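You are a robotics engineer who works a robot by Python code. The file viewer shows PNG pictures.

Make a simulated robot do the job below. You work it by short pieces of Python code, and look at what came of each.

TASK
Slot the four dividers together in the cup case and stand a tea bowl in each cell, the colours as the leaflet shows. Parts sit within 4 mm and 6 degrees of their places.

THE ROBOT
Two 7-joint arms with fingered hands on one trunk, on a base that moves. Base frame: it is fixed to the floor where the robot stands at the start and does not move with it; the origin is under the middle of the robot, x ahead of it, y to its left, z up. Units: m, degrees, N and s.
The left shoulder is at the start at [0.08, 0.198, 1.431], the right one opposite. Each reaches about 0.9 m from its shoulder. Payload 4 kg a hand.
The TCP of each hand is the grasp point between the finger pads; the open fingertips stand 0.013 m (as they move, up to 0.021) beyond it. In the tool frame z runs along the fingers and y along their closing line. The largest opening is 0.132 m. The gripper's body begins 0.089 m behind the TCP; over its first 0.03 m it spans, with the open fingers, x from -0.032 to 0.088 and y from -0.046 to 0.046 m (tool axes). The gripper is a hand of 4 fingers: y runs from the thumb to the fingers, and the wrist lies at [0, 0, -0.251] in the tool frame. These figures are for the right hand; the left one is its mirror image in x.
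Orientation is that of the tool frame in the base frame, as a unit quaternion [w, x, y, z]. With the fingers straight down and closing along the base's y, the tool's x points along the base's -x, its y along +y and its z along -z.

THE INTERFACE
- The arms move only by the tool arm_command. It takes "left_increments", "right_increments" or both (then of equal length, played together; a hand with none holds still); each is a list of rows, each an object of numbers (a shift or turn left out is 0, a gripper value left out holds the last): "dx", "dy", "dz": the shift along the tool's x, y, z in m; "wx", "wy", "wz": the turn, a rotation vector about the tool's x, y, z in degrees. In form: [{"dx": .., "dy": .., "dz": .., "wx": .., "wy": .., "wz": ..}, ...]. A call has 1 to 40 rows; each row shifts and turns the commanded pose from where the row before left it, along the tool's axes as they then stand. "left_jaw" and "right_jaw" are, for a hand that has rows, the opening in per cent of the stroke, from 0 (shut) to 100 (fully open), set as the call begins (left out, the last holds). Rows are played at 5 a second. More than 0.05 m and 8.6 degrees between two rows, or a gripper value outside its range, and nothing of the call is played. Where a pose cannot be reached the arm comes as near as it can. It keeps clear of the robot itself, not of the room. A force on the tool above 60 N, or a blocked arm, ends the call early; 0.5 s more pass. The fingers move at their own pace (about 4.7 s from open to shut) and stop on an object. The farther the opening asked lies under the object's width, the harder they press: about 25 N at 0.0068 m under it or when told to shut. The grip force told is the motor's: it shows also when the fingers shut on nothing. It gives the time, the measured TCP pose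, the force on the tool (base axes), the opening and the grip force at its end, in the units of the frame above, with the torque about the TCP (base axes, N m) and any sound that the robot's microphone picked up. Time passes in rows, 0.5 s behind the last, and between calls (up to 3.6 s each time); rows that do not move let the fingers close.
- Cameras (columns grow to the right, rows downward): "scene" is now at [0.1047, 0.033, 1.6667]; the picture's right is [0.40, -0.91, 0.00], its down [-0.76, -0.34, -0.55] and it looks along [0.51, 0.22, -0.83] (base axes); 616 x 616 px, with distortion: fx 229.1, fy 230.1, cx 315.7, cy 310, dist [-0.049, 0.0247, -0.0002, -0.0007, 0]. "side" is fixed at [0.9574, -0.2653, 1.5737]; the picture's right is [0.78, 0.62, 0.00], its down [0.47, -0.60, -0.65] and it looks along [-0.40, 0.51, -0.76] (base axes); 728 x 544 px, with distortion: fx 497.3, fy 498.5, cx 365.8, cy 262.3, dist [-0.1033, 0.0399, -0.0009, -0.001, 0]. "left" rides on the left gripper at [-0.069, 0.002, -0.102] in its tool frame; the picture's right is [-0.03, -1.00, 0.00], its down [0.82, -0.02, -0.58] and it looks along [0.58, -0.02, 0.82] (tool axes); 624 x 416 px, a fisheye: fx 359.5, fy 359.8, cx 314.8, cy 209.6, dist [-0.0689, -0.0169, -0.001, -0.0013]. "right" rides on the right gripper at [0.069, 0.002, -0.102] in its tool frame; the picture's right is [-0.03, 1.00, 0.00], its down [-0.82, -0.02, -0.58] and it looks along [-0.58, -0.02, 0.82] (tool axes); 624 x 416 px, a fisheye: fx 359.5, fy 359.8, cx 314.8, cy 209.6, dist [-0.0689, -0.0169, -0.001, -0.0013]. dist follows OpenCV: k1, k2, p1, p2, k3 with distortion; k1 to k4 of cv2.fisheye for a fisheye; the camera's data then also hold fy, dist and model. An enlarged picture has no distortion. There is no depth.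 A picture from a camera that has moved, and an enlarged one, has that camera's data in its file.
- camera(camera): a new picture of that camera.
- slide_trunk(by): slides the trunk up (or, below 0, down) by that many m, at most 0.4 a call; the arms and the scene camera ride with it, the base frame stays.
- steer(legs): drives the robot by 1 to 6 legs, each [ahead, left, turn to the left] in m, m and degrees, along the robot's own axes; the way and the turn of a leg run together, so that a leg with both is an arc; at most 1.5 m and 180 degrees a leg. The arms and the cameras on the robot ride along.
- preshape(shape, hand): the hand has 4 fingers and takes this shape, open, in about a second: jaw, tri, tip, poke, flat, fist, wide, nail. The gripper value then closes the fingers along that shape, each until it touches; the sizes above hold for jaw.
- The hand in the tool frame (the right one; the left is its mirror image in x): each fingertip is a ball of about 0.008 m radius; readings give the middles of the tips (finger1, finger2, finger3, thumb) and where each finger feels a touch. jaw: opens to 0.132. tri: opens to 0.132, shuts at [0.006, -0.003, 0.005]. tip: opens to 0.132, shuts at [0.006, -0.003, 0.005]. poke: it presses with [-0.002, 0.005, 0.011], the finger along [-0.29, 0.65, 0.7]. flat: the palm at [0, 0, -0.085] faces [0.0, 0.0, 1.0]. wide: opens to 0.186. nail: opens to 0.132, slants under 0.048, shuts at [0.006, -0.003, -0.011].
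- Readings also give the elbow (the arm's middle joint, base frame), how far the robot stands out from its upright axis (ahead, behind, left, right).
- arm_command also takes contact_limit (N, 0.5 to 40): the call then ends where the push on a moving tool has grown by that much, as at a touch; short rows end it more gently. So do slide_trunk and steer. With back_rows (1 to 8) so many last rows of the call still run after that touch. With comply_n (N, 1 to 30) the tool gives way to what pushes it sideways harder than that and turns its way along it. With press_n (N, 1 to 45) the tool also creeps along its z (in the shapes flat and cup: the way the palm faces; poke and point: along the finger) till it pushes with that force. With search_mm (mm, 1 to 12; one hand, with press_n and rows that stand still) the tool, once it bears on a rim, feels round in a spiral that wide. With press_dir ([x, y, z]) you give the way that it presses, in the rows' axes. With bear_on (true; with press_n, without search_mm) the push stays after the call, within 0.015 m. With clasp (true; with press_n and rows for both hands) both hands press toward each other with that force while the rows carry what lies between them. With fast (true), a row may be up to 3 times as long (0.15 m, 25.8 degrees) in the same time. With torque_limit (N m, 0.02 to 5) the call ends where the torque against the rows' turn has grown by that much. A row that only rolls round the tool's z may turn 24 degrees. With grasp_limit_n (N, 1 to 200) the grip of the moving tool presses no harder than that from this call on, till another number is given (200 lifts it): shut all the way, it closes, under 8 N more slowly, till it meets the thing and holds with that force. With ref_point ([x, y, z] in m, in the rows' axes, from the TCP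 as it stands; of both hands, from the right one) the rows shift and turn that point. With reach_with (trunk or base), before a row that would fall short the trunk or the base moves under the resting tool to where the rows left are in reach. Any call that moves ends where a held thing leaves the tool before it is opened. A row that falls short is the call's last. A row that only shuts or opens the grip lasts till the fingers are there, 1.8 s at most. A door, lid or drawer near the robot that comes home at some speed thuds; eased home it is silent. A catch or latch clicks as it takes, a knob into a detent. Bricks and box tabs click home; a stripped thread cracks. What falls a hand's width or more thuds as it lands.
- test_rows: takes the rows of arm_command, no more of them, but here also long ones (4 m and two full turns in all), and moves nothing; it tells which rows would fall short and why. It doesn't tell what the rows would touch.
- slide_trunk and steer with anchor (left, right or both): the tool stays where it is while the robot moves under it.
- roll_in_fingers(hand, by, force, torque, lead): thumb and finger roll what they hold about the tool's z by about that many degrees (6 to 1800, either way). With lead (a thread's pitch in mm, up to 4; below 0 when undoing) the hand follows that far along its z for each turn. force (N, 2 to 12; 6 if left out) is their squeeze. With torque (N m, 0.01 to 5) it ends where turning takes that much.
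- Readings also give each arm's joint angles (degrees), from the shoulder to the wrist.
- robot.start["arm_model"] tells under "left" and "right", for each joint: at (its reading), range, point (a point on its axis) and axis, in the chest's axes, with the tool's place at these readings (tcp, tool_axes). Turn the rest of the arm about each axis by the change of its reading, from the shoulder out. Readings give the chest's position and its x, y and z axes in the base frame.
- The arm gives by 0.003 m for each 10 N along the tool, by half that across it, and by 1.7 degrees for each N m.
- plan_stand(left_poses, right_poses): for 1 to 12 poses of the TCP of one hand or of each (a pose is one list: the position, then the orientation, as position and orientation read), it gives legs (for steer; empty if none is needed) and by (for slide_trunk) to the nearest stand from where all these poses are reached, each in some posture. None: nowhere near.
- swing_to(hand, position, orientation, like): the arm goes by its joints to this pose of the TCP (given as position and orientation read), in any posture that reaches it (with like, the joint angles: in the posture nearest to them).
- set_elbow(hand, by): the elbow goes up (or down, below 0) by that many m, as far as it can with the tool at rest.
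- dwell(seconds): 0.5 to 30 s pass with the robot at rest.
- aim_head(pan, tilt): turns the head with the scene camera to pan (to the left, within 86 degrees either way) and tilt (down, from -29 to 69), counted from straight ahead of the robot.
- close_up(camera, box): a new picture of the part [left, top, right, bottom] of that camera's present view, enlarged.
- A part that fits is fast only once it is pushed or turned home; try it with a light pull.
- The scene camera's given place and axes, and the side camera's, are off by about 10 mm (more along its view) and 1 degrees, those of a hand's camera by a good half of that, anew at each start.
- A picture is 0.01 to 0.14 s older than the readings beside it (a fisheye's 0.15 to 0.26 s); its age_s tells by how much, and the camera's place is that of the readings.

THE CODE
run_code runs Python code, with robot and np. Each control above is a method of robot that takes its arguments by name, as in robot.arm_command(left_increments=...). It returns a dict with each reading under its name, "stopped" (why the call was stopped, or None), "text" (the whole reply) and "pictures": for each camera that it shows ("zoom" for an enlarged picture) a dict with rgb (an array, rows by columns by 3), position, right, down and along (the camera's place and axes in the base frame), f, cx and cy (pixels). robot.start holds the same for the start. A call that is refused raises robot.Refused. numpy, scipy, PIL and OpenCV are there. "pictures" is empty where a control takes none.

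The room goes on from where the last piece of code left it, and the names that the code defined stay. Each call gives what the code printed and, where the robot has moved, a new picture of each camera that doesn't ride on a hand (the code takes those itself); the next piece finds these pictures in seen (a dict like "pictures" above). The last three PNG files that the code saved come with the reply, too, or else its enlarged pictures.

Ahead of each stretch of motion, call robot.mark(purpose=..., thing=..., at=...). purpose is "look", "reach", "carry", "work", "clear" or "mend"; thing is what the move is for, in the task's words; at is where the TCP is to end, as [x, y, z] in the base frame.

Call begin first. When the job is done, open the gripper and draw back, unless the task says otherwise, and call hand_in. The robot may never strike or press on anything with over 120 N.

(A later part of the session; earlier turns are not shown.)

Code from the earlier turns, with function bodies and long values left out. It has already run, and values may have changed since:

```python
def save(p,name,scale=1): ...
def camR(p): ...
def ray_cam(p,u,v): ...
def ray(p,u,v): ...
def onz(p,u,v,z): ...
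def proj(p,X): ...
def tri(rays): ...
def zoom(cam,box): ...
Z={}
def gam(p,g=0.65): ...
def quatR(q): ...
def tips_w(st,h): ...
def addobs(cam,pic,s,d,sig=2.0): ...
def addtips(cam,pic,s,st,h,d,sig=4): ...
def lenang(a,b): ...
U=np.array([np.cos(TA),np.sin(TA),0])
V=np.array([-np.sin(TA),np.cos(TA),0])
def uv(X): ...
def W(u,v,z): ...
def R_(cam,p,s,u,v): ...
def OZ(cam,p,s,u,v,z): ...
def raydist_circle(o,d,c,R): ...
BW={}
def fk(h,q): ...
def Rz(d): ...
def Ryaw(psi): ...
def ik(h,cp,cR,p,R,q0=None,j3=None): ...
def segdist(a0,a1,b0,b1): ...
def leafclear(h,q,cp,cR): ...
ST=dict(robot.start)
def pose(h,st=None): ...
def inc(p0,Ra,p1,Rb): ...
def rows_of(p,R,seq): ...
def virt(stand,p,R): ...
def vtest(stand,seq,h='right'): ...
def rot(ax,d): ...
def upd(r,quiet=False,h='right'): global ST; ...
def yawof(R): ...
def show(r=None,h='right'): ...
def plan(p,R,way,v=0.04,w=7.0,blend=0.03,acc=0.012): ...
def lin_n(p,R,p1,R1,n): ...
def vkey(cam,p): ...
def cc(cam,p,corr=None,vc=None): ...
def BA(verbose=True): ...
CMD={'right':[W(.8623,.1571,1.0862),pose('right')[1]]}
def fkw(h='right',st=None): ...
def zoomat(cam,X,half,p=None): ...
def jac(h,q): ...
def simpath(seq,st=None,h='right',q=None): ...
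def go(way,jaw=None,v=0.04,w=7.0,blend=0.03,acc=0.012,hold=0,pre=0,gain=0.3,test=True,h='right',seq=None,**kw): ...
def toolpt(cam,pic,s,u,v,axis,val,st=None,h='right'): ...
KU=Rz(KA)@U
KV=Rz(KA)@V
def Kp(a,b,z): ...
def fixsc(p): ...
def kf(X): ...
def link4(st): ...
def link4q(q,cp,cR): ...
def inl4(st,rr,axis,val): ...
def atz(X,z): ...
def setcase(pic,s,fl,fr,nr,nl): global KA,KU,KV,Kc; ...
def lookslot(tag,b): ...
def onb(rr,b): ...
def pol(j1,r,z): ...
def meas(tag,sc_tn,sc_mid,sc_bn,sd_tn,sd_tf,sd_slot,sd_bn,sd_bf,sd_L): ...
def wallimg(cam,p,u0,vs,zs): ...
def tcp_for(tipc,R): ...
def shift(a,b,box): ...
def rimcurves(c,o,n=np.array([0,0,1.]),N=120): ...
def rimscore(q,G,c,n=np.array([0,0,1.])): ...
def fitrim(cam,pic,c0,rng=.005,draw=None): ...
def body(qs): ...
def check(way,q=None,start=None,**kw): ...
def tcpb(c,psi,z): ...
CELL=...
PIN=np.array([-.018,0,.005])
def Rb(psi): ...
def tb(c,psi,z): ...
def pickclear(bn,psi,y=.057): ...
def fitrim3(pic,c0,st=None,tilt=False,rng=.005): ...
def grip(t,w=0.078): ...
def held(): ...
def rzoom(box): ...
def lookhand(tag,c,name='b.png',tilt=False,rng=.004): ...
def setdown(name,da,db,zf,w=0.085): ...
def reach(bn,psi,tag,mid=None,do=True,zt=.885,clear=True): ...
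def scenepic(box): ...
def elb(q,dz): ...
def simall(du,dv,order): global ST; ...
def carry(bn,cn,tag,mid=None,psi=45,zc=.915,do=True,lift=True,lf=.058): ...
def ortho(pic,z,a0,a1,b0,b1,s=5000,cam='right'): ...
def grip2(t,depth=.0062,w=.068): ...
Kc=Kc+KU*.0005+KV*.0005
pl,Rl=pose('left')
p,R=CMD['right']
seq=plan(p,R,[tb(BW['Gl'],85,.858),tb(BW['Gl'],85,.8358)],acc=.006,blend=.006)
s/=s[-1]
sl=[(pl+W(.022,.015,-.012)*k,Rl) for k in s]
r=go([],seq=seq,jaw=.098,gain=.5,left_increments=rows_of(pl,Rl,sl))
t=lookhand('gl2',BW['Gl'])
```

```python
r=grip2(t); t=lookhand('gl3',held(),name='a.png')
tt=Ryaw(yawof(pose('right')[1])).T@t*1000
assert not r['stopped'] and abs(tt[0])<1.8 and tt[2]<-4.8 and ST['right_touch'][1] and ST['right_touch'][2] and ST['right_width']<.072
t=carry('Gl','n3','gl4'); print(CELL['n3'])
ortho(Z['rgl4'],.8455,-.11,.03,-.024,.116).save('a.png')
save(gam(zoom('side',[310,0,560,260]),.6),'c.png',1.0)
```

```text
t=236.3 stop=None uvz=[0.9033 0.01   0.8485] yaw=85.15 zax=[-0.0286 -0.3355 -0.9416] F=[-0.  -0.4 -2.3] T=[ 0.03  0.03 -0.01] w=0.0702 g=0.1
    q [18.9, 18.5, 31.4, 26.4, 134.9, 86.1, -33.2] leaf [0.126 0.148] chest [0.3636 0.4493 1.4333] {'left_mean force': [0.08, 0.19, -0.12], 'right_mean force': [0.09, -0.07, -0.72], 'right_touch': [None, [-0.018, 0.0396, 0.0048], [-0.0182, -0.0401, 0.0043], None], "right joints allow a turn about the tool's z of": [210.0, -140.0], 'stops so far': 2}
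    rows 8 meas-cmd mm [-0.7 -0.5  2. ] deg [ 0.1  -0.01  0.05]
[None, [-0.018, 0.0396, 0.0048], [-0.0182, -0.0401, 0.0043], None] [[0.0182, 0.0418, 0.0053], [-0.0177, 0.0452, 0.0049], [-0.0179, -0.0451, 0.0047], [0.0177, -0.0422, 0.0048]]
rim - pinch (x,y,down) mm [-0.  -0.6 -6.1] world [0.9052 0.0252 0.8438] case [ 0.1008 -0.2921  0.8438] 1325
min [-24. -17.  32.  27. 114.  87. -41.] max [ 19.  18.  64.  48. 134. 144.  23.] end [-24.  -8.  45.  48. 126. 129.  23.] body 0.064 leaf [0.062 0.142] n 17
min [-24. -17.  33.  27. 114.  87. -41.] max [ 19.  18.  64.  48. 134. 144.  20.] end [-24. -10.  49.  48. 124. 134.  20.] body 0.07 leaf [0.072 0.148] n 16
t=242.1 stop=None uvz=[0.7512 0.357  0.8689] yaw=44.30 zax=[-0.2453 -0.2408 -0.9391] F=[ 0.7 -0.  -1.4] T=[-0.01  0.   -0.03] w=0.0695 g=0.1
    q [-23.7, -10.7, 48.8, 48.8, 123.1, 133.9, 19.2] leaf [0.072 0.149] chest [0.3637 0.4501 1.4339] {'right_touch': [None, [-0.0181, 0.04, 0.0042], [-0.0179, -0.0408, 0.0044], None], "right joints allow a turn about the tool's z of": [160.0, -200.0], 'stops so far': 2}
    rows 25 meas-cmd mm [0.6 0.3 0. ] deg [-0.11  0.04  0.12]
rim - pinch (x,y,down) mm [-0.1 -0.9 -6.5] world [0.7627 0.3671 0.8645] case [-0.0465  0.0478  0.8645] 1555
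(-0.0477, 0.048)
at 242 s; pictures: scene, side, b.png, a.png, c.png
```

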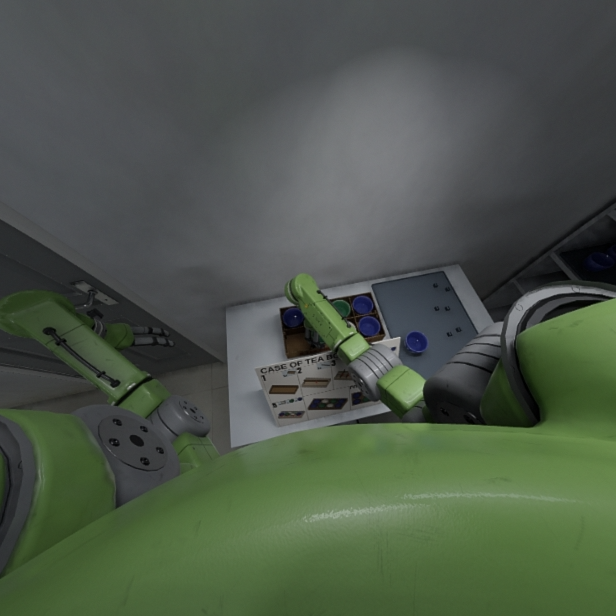

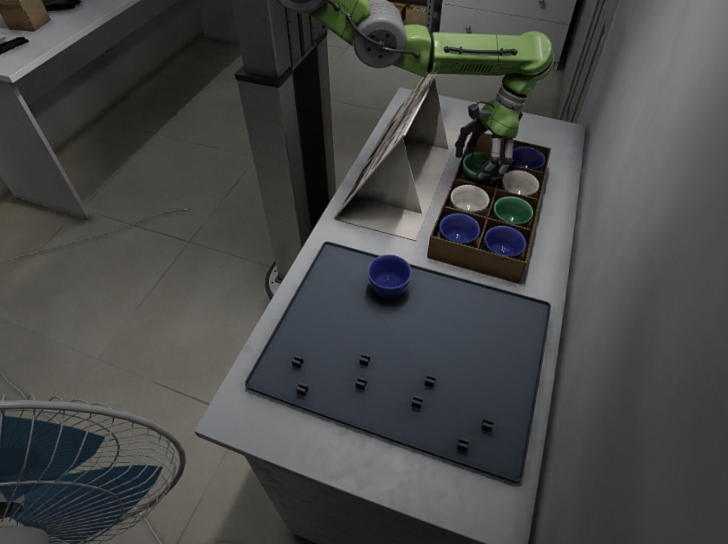

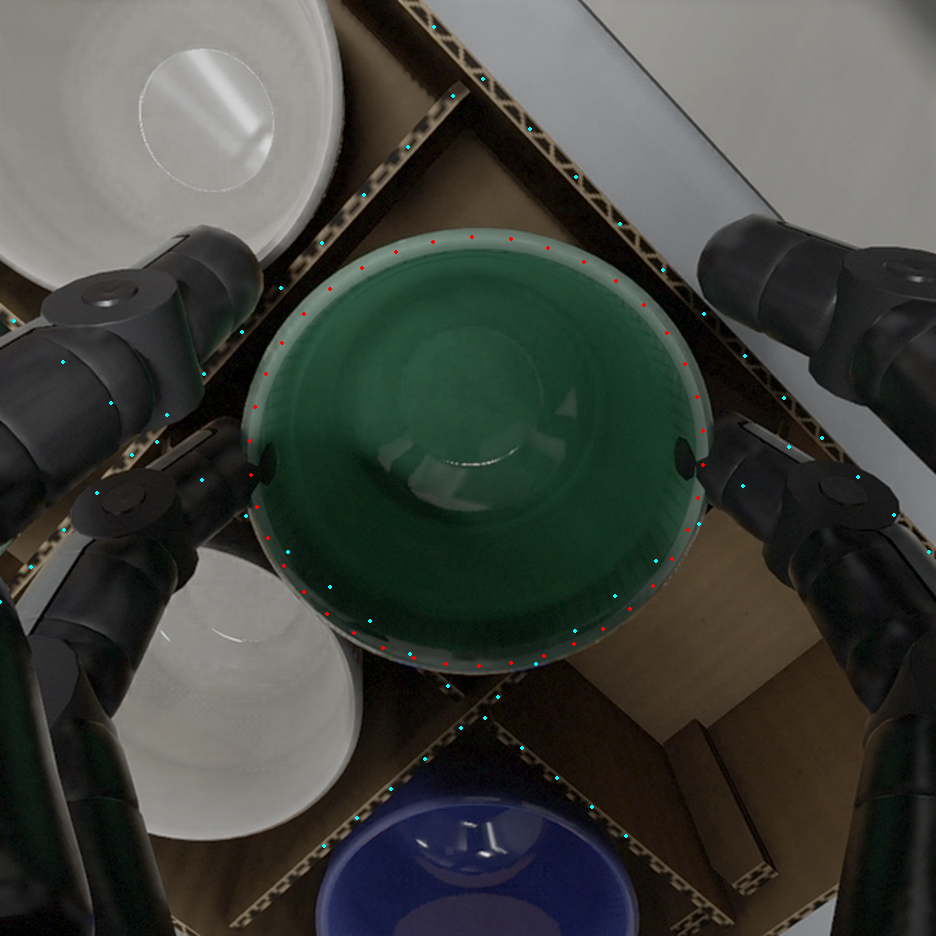

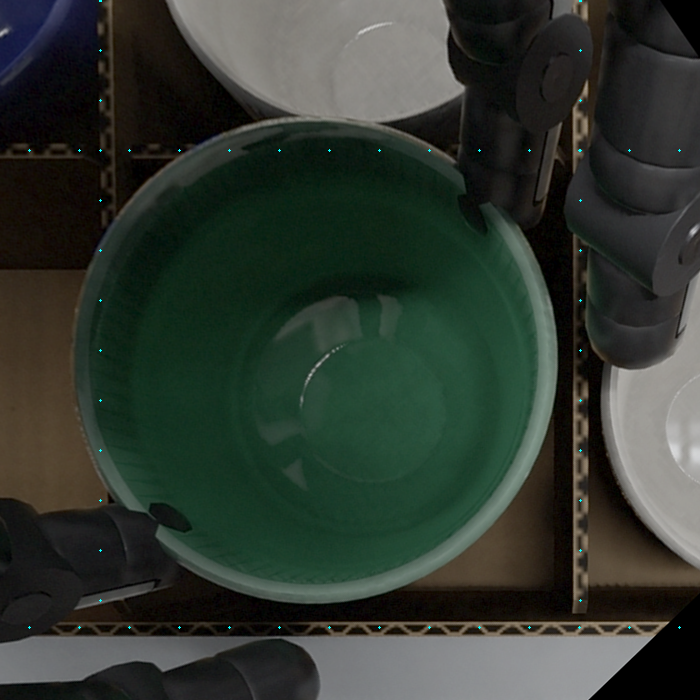

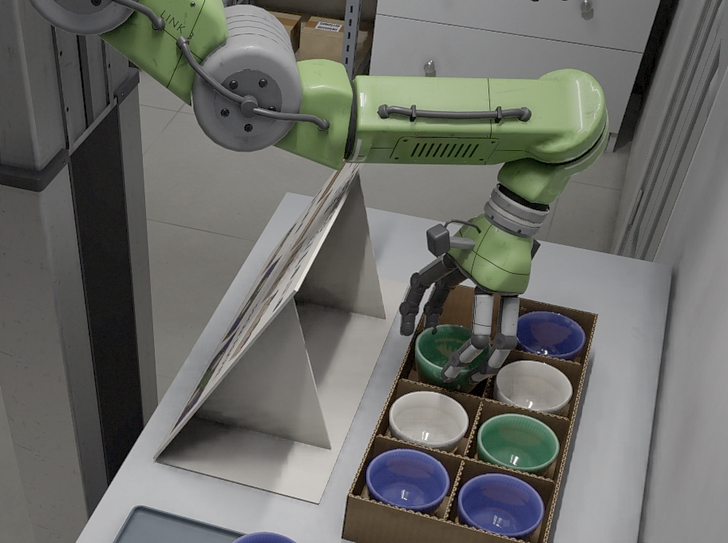

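```python
setdown('green',-0.0013,-0.0003,0.8412,w=0.087)
t=lookhand('gl5',Kp(*CELL['n3'],.8406))
ortho(Z['rgl5'],.8455,-.11,.03,-.024,.116).save('a.png')
qs=reach('B1',30,'x',mid=[tb(W(.765,.10,0),42,.885)],do=False); ce=Kp(*CELL['n4'],0)
check([tb(BW['B1'],30,.912),tb(W(.765,.09,0),40,.915),tb(ce,44.2,.915),tb(ce,44.2,.841)],q=qs[-1],start=tb(BW['B1'],30,.836),blend=.018,v=.025);
```

```text
t=243.6 stop=None uvz=[0.749  0.3555 0.8521] yaw=44.30 zax=[-0.2453 -0.2408 -0.9391] F=[-0.5 -0.2 -1.8] T=[-0.06  0.02  0.  ] w=0.0695 g=0.0
    q [-23.6, -9.0, 45.1, 48.8, 125.6, 130.3, 21.9] leaf [0.063 0.145] chest [0.3636 0.4502 1.4339] {'right_touch': [None, [-0.0181, 0.0405, 0.0038], [-0.0183, -0.0401, 0.0044], None], "right joints allow a turn about the tool's z of": [160.0, -210.0], 'stops so far': 2}
    rows 5 meas-cmd mm [-0.5 -1.   0. ] deg [-0.03  0.01  0.04]
pinch [-0.0493  0.0468  0.8412]
t=247.5 stop=None uvz=[0.7491 0.3556 0.8524] yaw=44.30 zax=[-0.2453 -0.2408 -0.9391] F=[ 0.1  0.9 -0.3] T=[-0.01  0.01 -0.01] w=0.0851 g=0.1
    q [-23.6, -9.0, 45.1, 48.9, 125.6, 130.3, 21.8] leaf [0.063 0.145] chest [0.3635 0.4502 1.4339] {'left_mean force': [-0.11, 0.03, -0.17], 'right_mean force': [0.07, 0.0, -0.98], "right joints allow a turn about the tool's z of": [160.0, -210.0], 'stops so far': 2}
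    rows 1 meas-cmd mm [-0.2 -0.6  0.3] deg [-0.01  0.    0.01]
[[0.0182, 0.051, 0.0051], [-0.0175, 0.0509, 0.0052], [-0.0177, -0.0511, 0.0051], [0.0179, -0.0509, 0.0051]]
rim - pinch (x,y,down) mm [ 0.7 -0.8  0.9] world [0.7601 0.3652 0.8406] case [-0.0491  0.0459  0.8406] 1619
min [-24. -29.  46.  49. 118. 113. -17.] max [ 36.  -9.  61.  57. 125. 139.  21.] end [ 36. -25.  54.  55. 125. 113. -12.] body 0.029 leaf [0.065 0.146] n 15
  pickclear 0.0794 True
min [-35. -32.  31.  44. 112. 114. -22.] max [ 36.   8.  67.  58. 130. 148.  34.] end [-35.   8.  31.  45. 130. 130.  34.] body 0.022 leaf [0.068 0.129] n 28
at 248 s; pictures: scene, side, b.png, a.png
```

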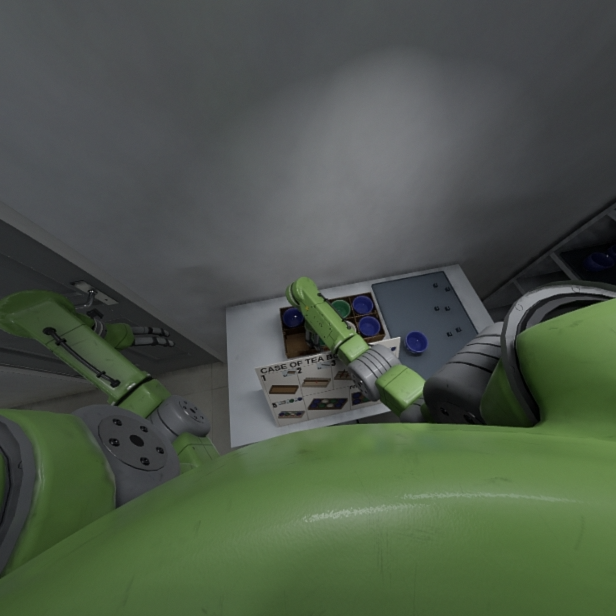

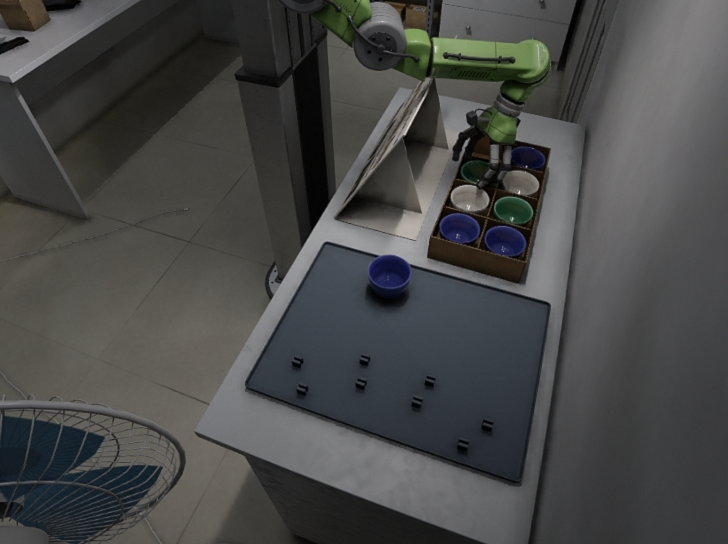

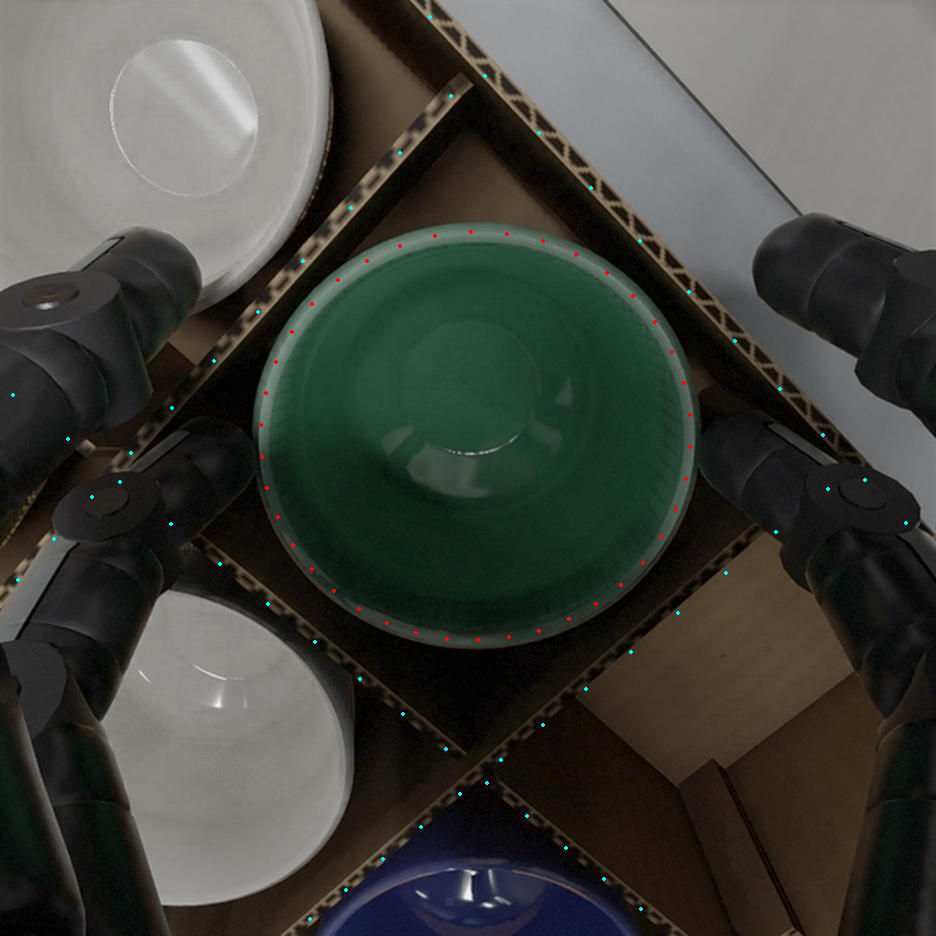

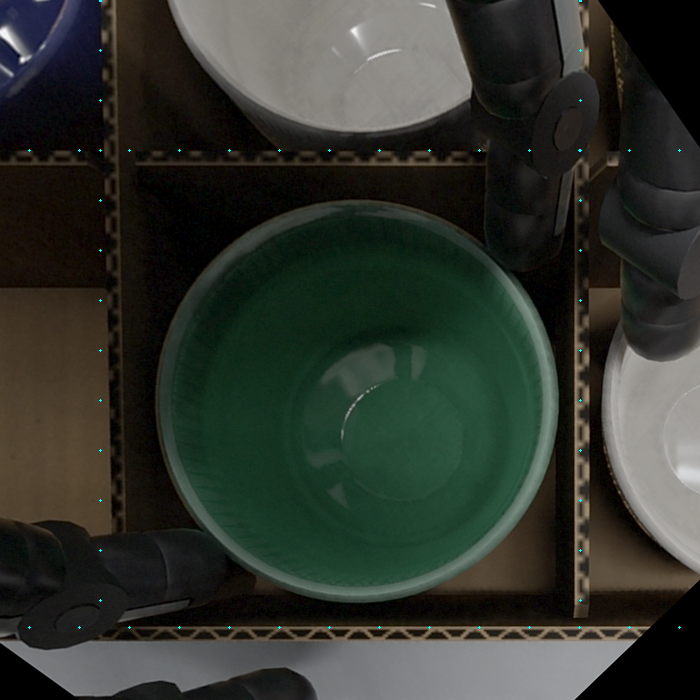

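```python
t=reach('B1',32,'b11',mid=[tb(W(.765,.10,0),42,.885)])
```

```text
min [-24. -29.  46.  49. 118. 112. -18.] max [ 35.  -9.  61.  57. 125. 139.  21.] end [ 35. -25.  54.  55. 125. 112. -13.] body 0.027 leaf [0.064 0.146] n 15
  pickclear 0.0816 True
t=248.6 stop=None uvz=[0.7496 0.3573 0.8749] yaw=44.28 zax=[-0.2435 -0.2404 -0.9396] F=[ 0.1  0.3 -0.2] T=[ 0.02 -0.02 -0.02] w=0.0856 g=0.2
    q [-23.8, -11.7, 50.1, 49.5, 122.1, 135.4, 18.3] leaf [0.075 0.152] chest [0.3636 0.4503 1.4339] {"right joints allow a turn about the tool's z of": [170.0, -200.0], 'stops so far': 2}
    rows 3 meas-cmd mm [0.3 1.2 0.8] deg [ 0.02 -0.11  0.01]
t=252.2 stop=None uvz=[0.646  0.0107 0.848 ] yaw=31.98 zax=[-0.2872 -0.1836 -0.9401] F=[-0.4 -0.1  0.1] T=[-0.02  0.03 -0.02] w=0.0972 g=0.1
    q [35.7, -26.1, 54.4, 55.9, 124.9, 112.1, -13.4] leaf [0.066 0.191] chest [0.3634 0.45   1.4342] {"right joints allow a turn about the tool's z of": [190.0, -170.0], 'stops so far': 2}
    rows 17 meas-cmd mm [-1.1 -0.2  1.3] deg [-0.13 -0.16  0.05]
rim - pinch (x,y,down) mm [-1.2 -1.6 -1.8] world [0.6607 0.018  0.839 ] case [-0.1436 -0.3027  0.839 ] 1320
at 252 s; pictures: scene, side, b.png
```

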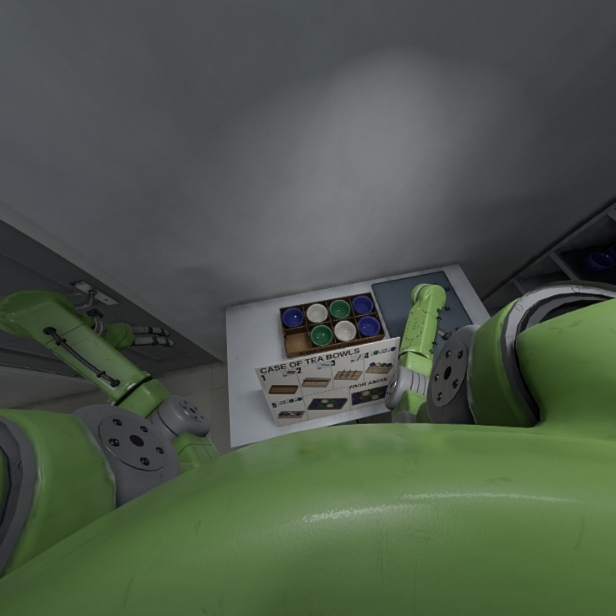

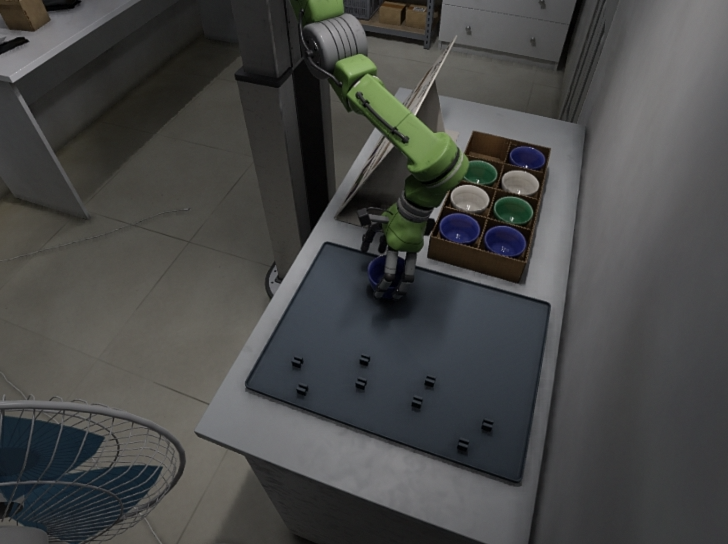

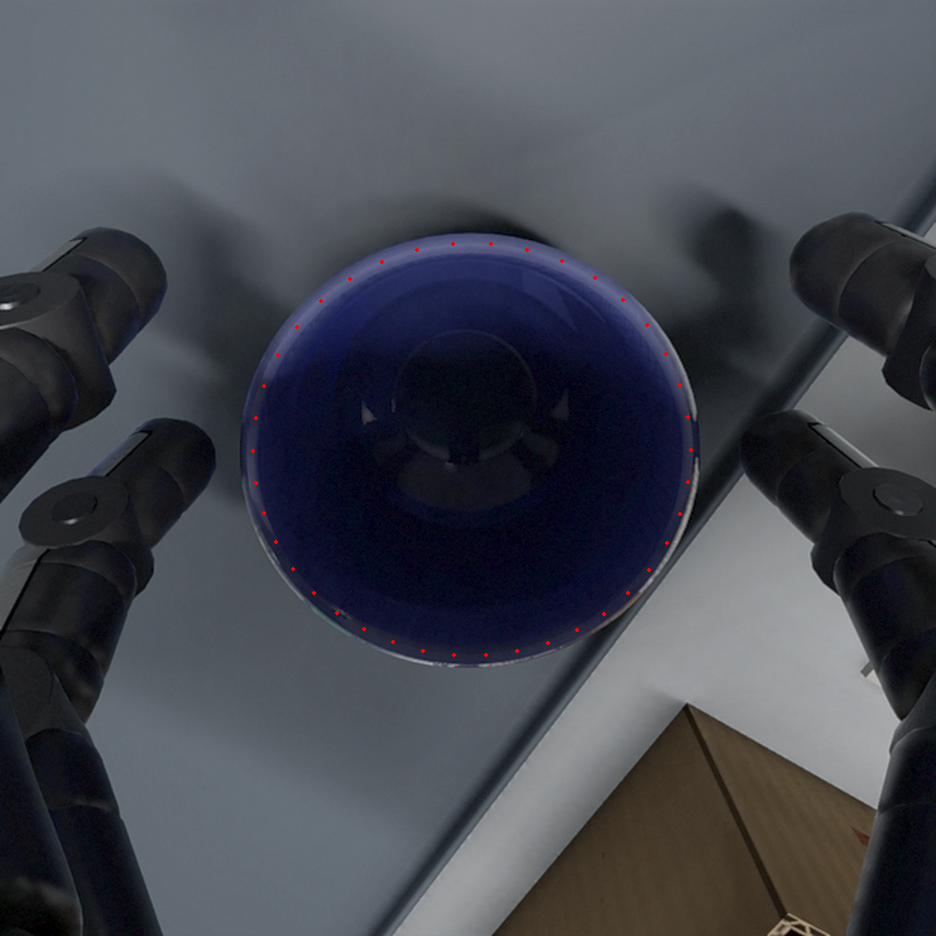

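```python
r=grip2(t,depth=.0057); t=lookhand('b12',held(),name='a.png')
tt=Ryaw(yawof(pose('right')[1])).T@t*1000
assert not r['stopped'] and abs(tt[0])<1.8 and tt[2]<-4.8 and ST['right_touch'][1] and ST['right_touch'][2] and ST['right_width']<.072
Kc=Kc+KU*(-.0005)+KV*(-.0006)
t=carry('B1','n4','b13',mid=[tb(W(.77,.09,0),40,.915)]); print(CELL['n4'])
ortho(Z['rb13'],.8455,-.11,.03,.072,.212).save('a.png')
save(gam(zoom('side',[310,0,560,260]),.6),'c.png',1.0)
```

```text
t=255.0 stop=None uvz=[0.6462 0.0111 0.8442] yaw=31.85 zax=[-0.2872 -0.1853 -0.9398] F=[ 0.5 -0.1  0.1] T=[-0.01  0.03 -0.01] w=0.0702 g=0.1
    q [35.6, -25.3, 53.5, 55.4, 125.4, 111.2, -12.6] leaf [0.064 0.189] chest [0.3634 0.4499 1.4342] {'left_mean force': [-0.04, 0.13, -0.14], 'right_mean force': [0.23, 0.11, 0.27], 'right_touch': [None, [-0.0179, 0.0391, 0.0037], [-0.018, -0.0402, 0.0038], None], "right joints allow a turn about the tool's z of": [190.0, -170.0], 'stops so far': 2}
    rows 8 meas-cmd mm [-1.7  0.7  0.6] deg [-0.17 -0.06 -0.07]
[None, [-0.0179, 0.0391, 0.0037], [-0.018, -0.0402, 0.0038], None] [[0.0183, 0.0424, 0.0055], [-0.0184, 0.0453, 0.0048], [-0.0185, -0.0451, 0.0046], [0.0184, -0.0425, 0.0054]]
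rim - pinch (x,y,down) mm [-0.  -0.4 -8.1] world [0.6594 0.0188 0.8415] case [-0.1449 -0.3019  0.8415] 1303
min [-35. -32.  31.  45. 113. 113. -23.] max [ 35.   7.  68.  58. 130. 148.  34.] end [-35.   7.  31.  45. 130. 130.  34.] body 0.021 leaf [0.067 0.129] n 20
min [-35. -32.  35.  45. 113. 113. -24.] max [ 35.   5.  68.  58. 127. 148.  31.] end [-35.   5.  35.  46. 127. 134.  31.] body 0.021 leaf [0.067 0.134] n 20
t=262.1 stop=None uvz=[0.7523 0.4522 0.8677] yaw=44.05 zax=[-0.2496 -0.241  -0.9379] F=[ 0.3  0.9 -1.6] T=[ 0.    0.01 -0.01] w=0.0696 g=0.0
    q [-34.6, 5.3, 34.5, 46.8, 126.0, 135.4, 29.8] leaf [0.073 0.132] chest [0.3625 0.4521 1.4319] {'right_touch': [None, [-0.0182, 0.0405, 0.004], [-0.0176, -0.0398, 0.004], None], "right joints allow a turn about the tool's z of": [150.0, -210.0], 'stops so far': 2}
    rows 30 meas-cmd mm [ 0.8  0.1 -1.2] deg [-0.2   0.23 -0.15]
rim - pinch (x,y,down) mm [ 0.1 -1.  -9.7] world [0.7638 0.462  0.8664] case [-0.0463  0.1433  0.8664] 1470
(-0.0477, 0.144)
at 262 s; pictures: scene, side, b.png, a.png, c.png
```

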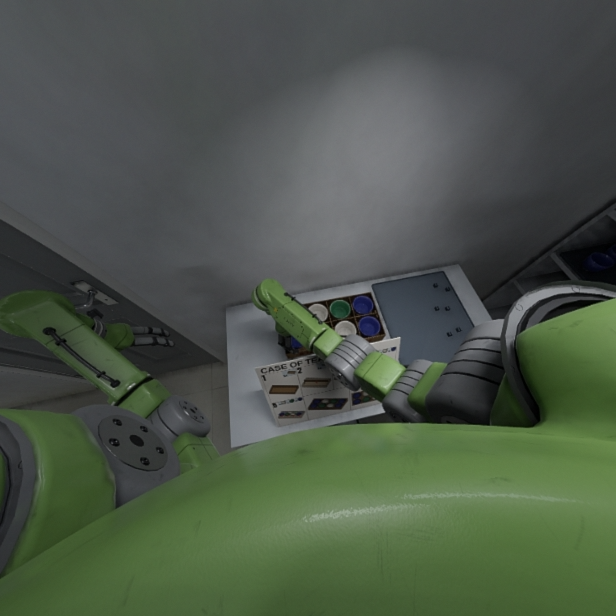

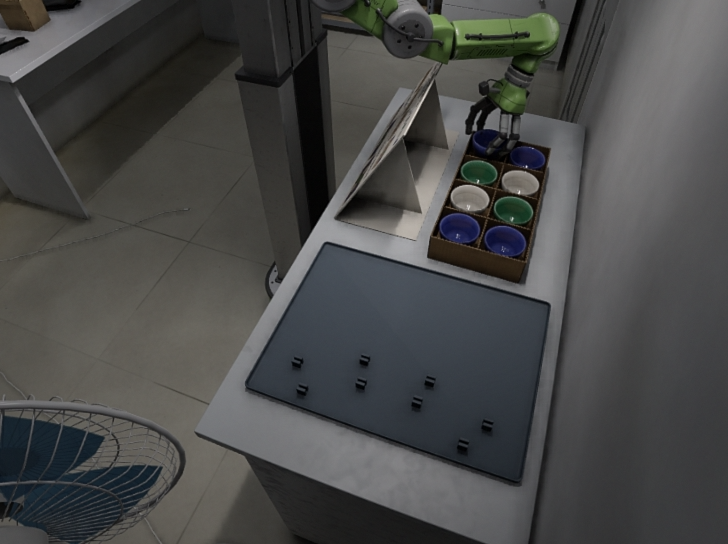

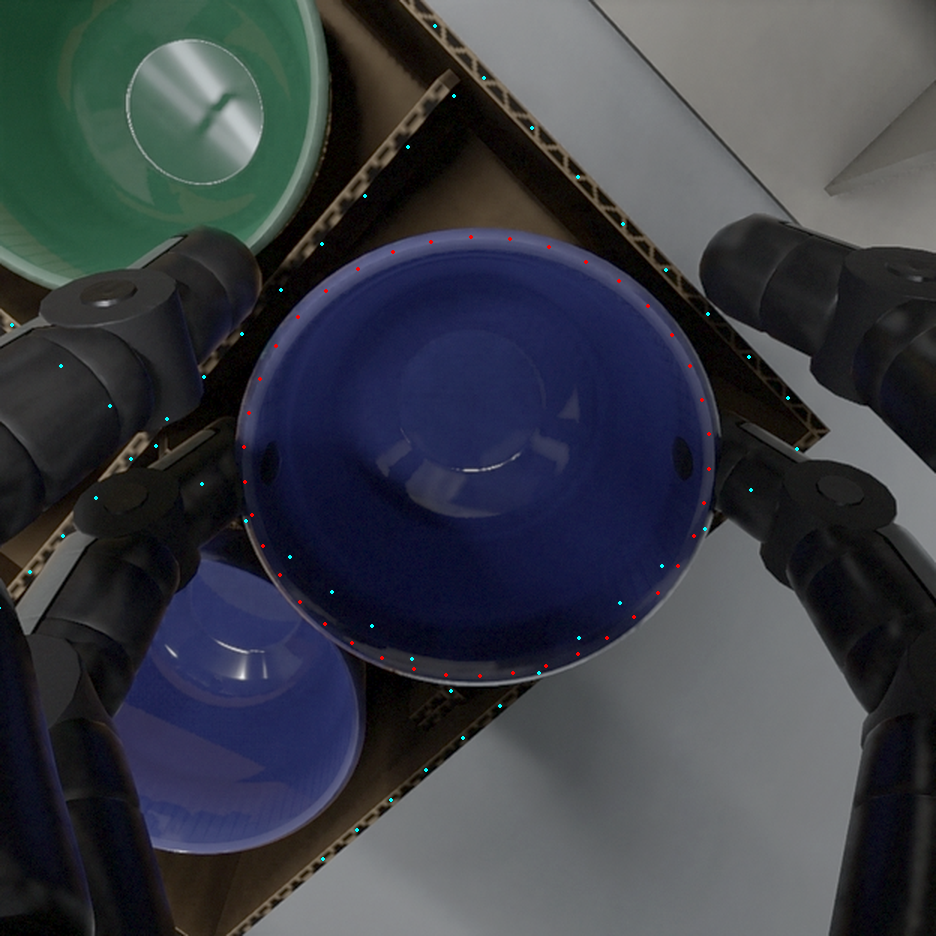

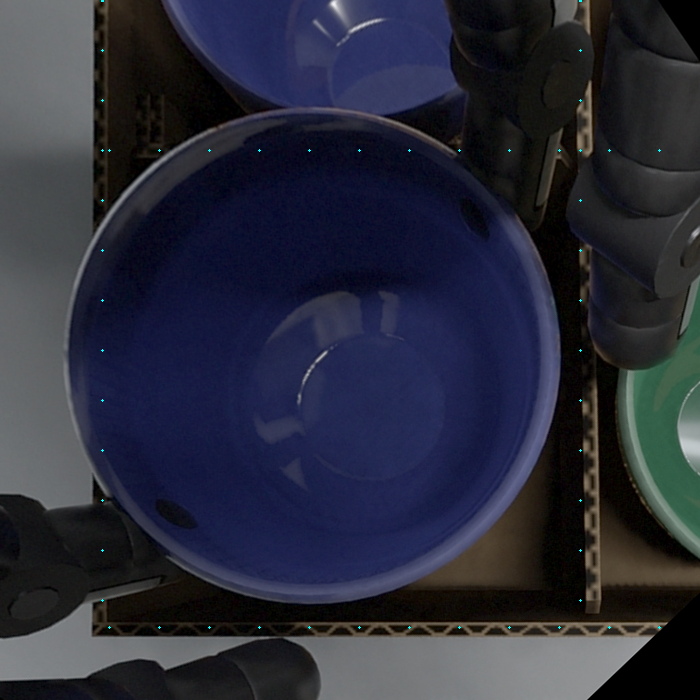

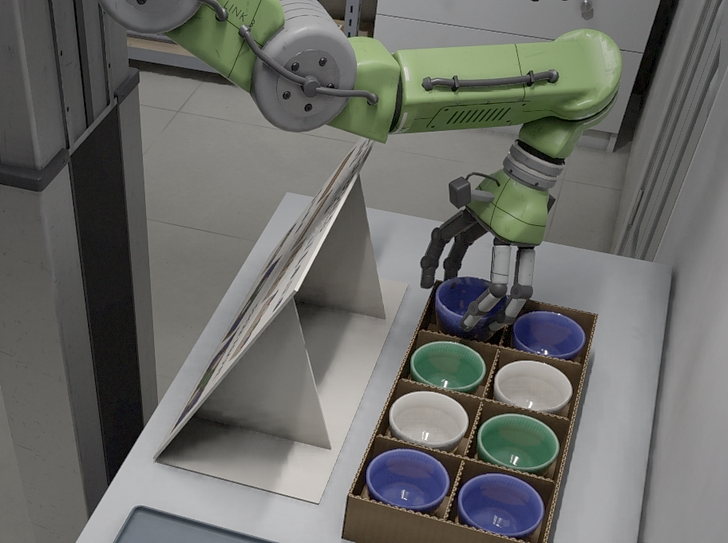

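```python
setdown('blue',-0.0013,-0.0001,0.8408,w=0.087)
t=lookhand('b14',Kp(*CELL['n4'],.8406))
ortho(Z['rb14'],.8455,-.11,.03,.072,.212).save('a.png')
```

```text
t=263.5 stop=None uvz=[0.7517 0.4526 0.853 ] yaw=44.05 zax=[-0.2496 -0.241  -0.9379] F=[ 0.2  0.6 -1.2] T=[-0.   -0.01  0.  ] w=0.0696 g=0.0
    q [-34.7, 7.2, 30.6, 46.4, 128.9, 131.3, 32.8] leaf [0.065 0.127] chest [0.3624 0.452  1.4319] {'right_touch': [None, [-0.0172, 0.0398, 0.0038], [-0.0185, -0.0404, 0.004], None], "right joints allow a turn about the tool's z of": [140.0, -220.0], 'stops so far': 2}
    rows 5 meas-cmd mm [1.2 0.5 0.9] deg [-0.06  0.07 -0.05]
pinch [-0.0475  0.1444  0.8421]
t=267.4 stop=None uvz=[0.7518 0.4523 0.8534] yaw=44.05 zax=[-0.2496 -0.241  -0.9379] F=[ 0.4 -0.3  0.4] T=[0.03 0.02 0.03] w=0.0858 g=0.0
    q [-34.7, 7.1, 30.7, 46.5, 128.8, 131.3, 32.7] leaf [0.065 0.128] chest [0.3625 0.4519 1.432 ] {'left_mean force': [-0.07, -0.08, -0.12], 'right_mean force': [-0.1, 0.03, -0.96], 'right_touch': [None, [-0.0238, 0.0584, -0.0021], None, None], "right joints allow a turn about the tool's z of": [140.0, -220.0], 'stops so far': 2}
    rows 1 meas-cmd mm [1.  0.1 1.1] deg [-0.02  0.02 -0.01]
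[[0.0181, 0.0506, 0.0067], [-0.0186, 0.0497, 0.0058], [-0.0176, -0.0515, 0.0057], [0.018, -0.0521, 0.0056]]
rim - pinch (x,y,down) mm [ 0.8 -0.6  0.5] world [0.7625 0.4618 0.8419] case [-0.0475  0.1431  0.8419] 1444
at 267 s; pictures: scene, side, b.png, a.png
```

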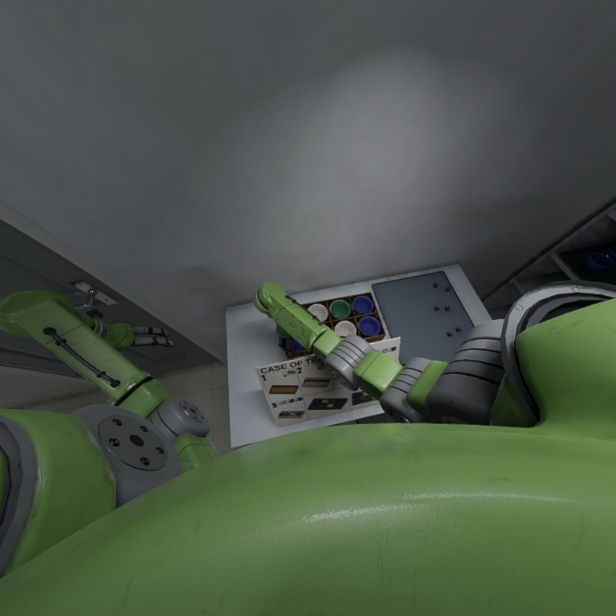

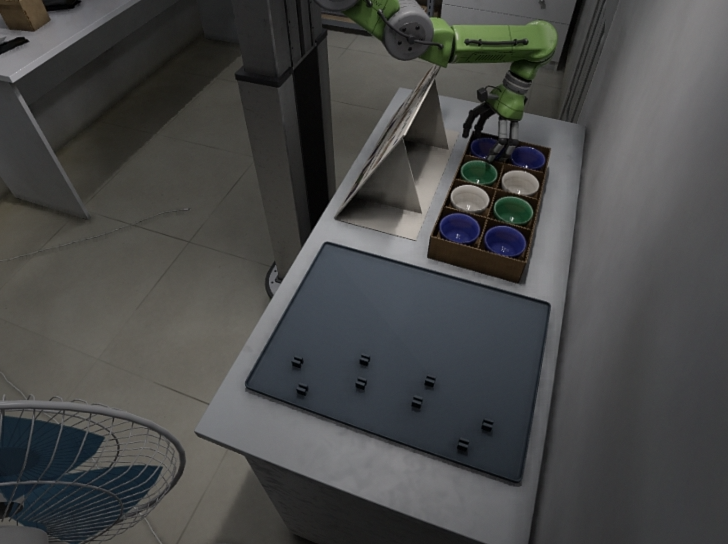

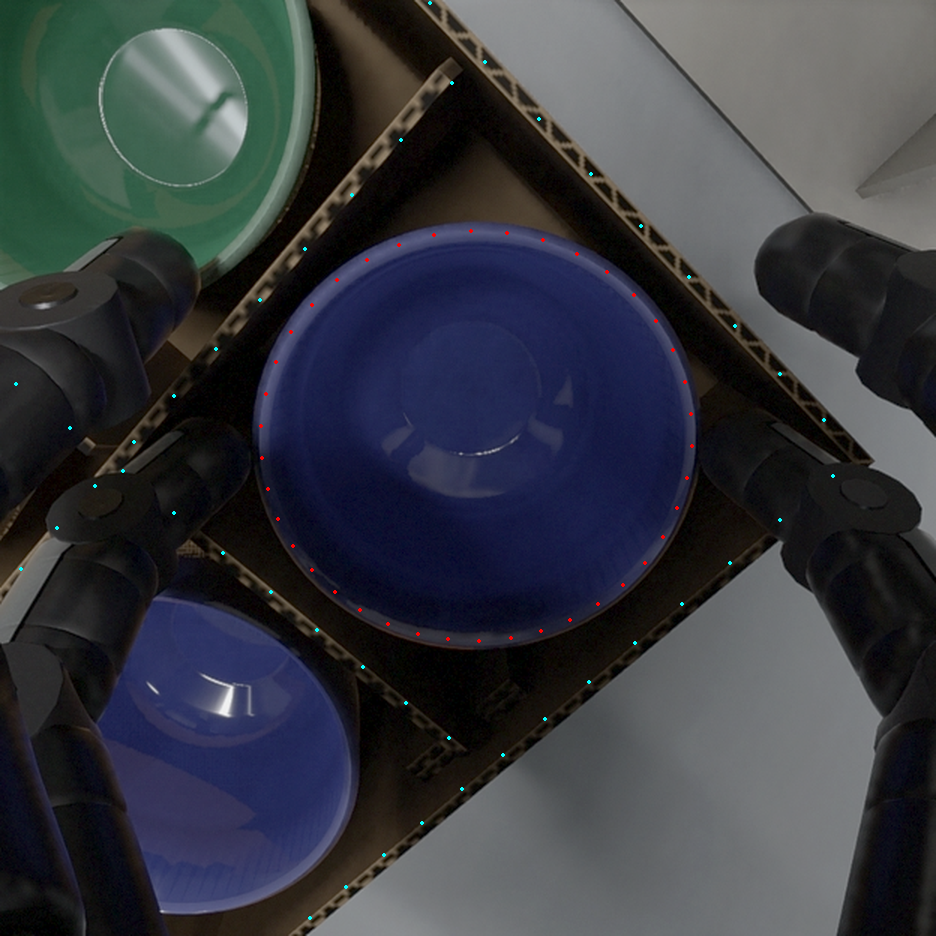

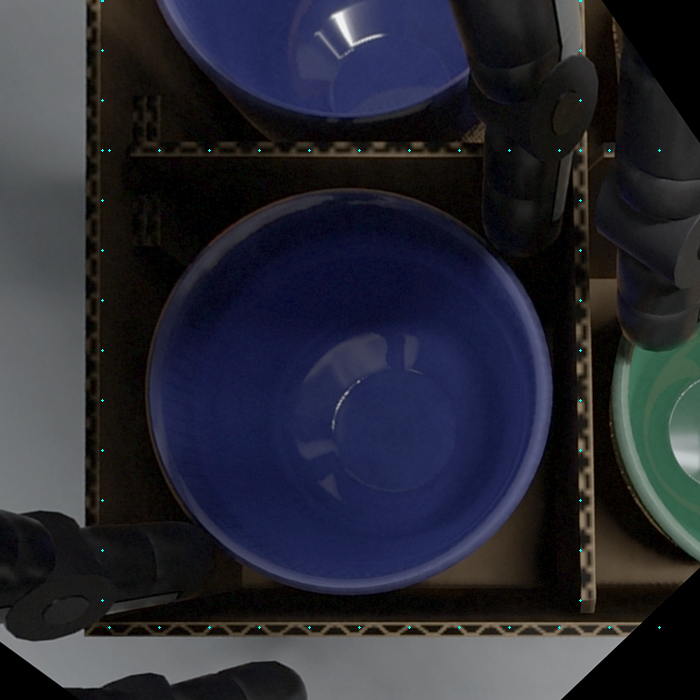

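```python
p,R=CMD['right']; c=p+R@PIN
up=[(p+[0,0,.024],R)]; way=[tb(c-V*.03+U*.005,44,.90),tb(W(.775,.25,0),44,.93),tb(W(.76,-.03,0),44,.96)]
qs=check(up+way,blend=.03); assert check.body>.005 and check.leaf>.06 and qs[:,5].max()<160
robot.mark(purpose='clear',thing='blue tea bowl',at=way[-1][0].tolist())
r=go(up); assert not r['stopped']
r=go(way,jaw=.125,blend=.05,acc=.008)
Z['fs']=zoom('side',[405,120,575,290]); save(gam(Z['fs'],.6),'a.png',1.6)
Z['fc']=zoom('scene',[245,275,410,440]); save(gam(Z['fc'],.7),'b.png',1.8)
```

```text
min [-35. -24.  32.  43. 109. 128. -36.] max [ 33.   6.  70.  52. 127. 148.  31.] end [ 33. -10.  65.  43. 114. 128. -36.] body 0.04 leaf [0.07  0.129] n 17
t=268.5 stop=None uvz=[0.7514 0.4522 0.8772] yaw=44.04 zax=[-0.2477 -0.2406 -0.9385] F=[-1.  -0.3 -0.1] T=[0.04 0.03 0.  ] w=0.0867 g=0.0
    q [-34.6, 4.0, 36.4, 47.4, 124.4, 137.6, 28.1] leaf [0.076 0.134] chest [0.3623 0.4519 1.4319] {"right joints allow a turn about the tool's z of": [150.0, -210.0], 'stops so far': 2}
    rows 3 meas-cmd mm [ 0.4 -0.   0.6] deg [ 0.02 -0.1   0.01]
t=273.1 stop=None uvz=[ 0.7489 -0.0409  0.9687] yaw=44.07 zax=[-0.2455 -0.2343 -0.9407] F=[ 0.3  0.4 -0.3] T=[0.03 0.03 0.  ] w=0.1254 g=0.1
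    q [32.9, -10.5, 66.2, 41.4, 115.7, 126.4, -34.6] leaf [0.139 0.177] chest [0.3632 0.4492 1.4324] {"right joints allow a turn about the tool's z of": [230.0, -150.0], 'stops so far': 2}
    rows 18 meas-cmd mm [-0.2 -0.4 -2.2] deg [ 0.21 -0.03  0.02]
at 273 s; pictures: scene, side, a.png, b.png
```

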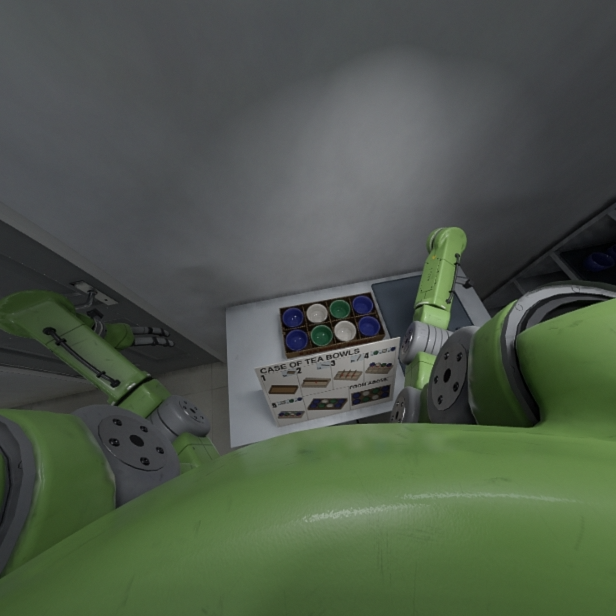

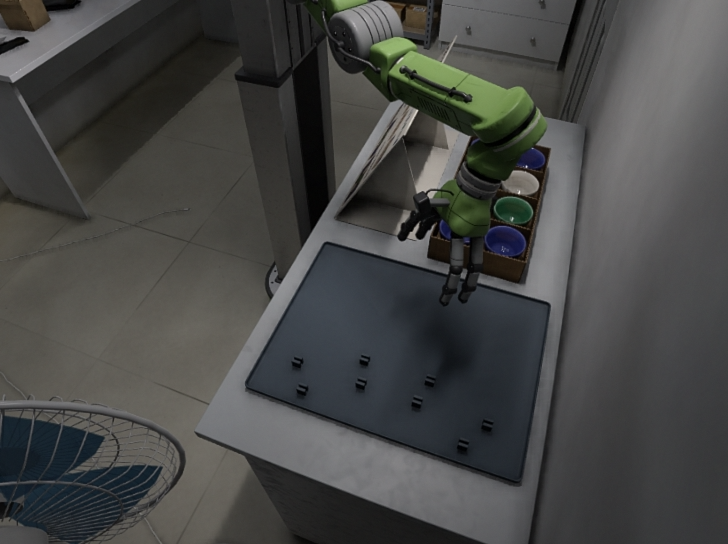

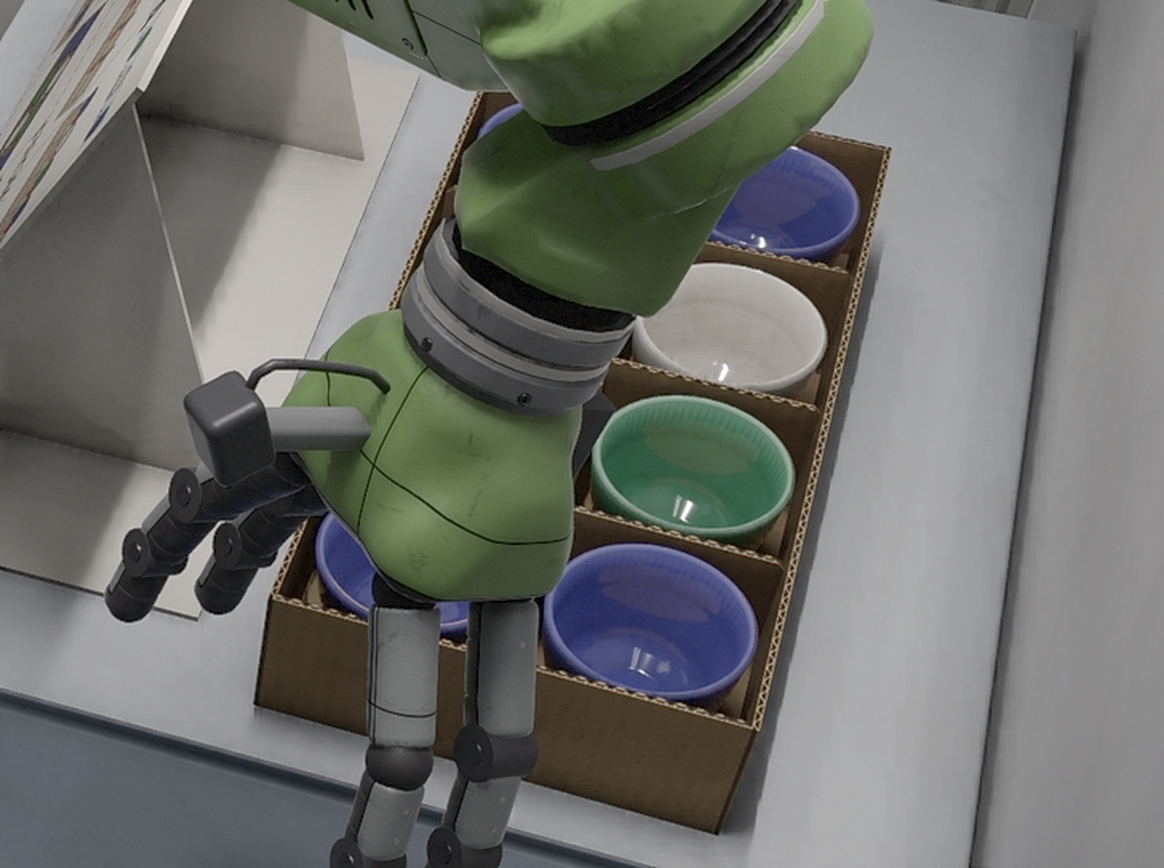

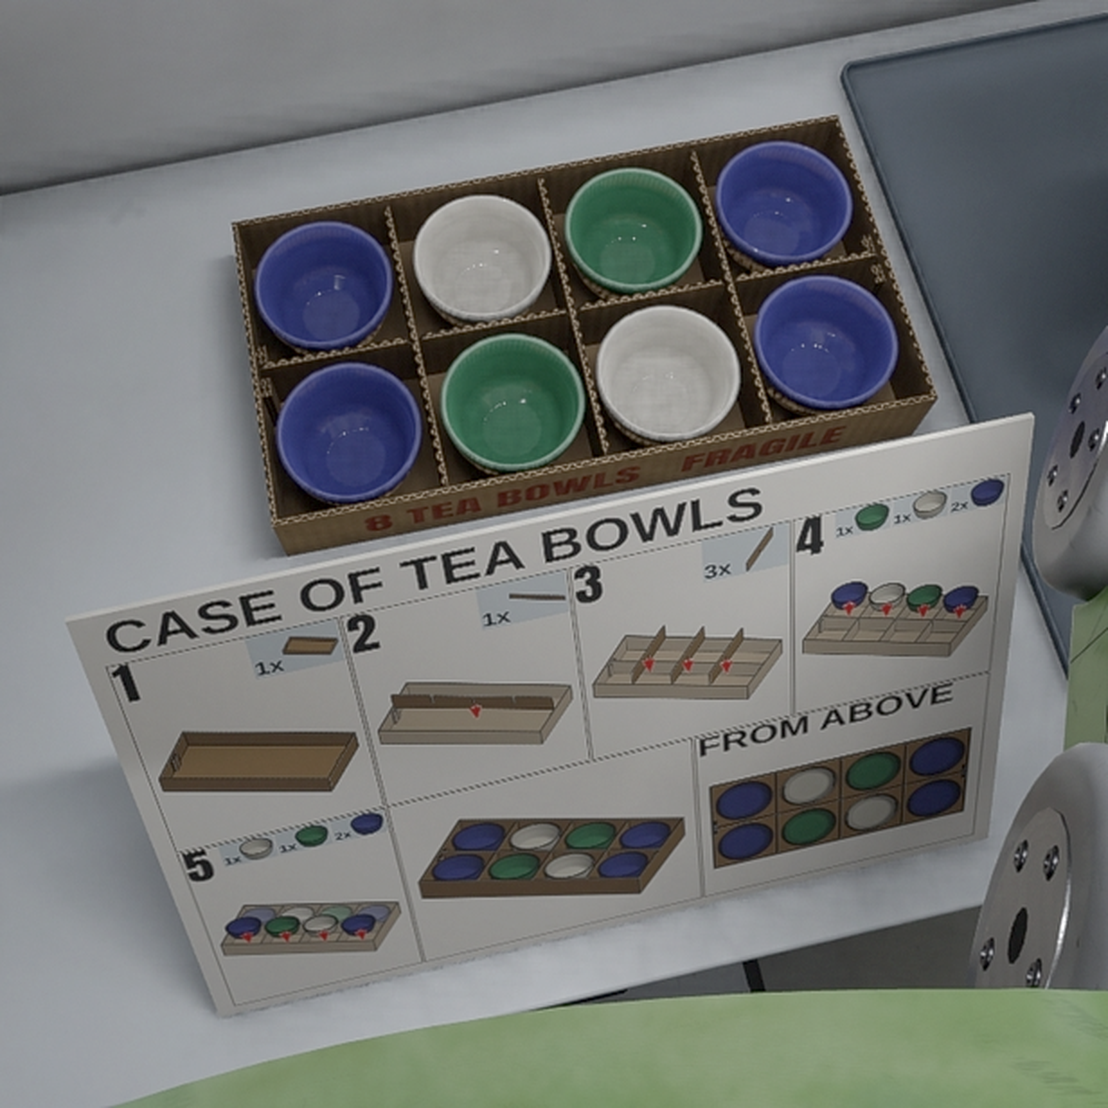

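```python
pic=Z['fc2']=zoom('scene',[275,268,393,386]); save(gam(pic,.6),'a.png',2)
print(pic['rgb'].shape)
```

```text
(616, 616, 3)
at 273 s; pictures: a.png
```

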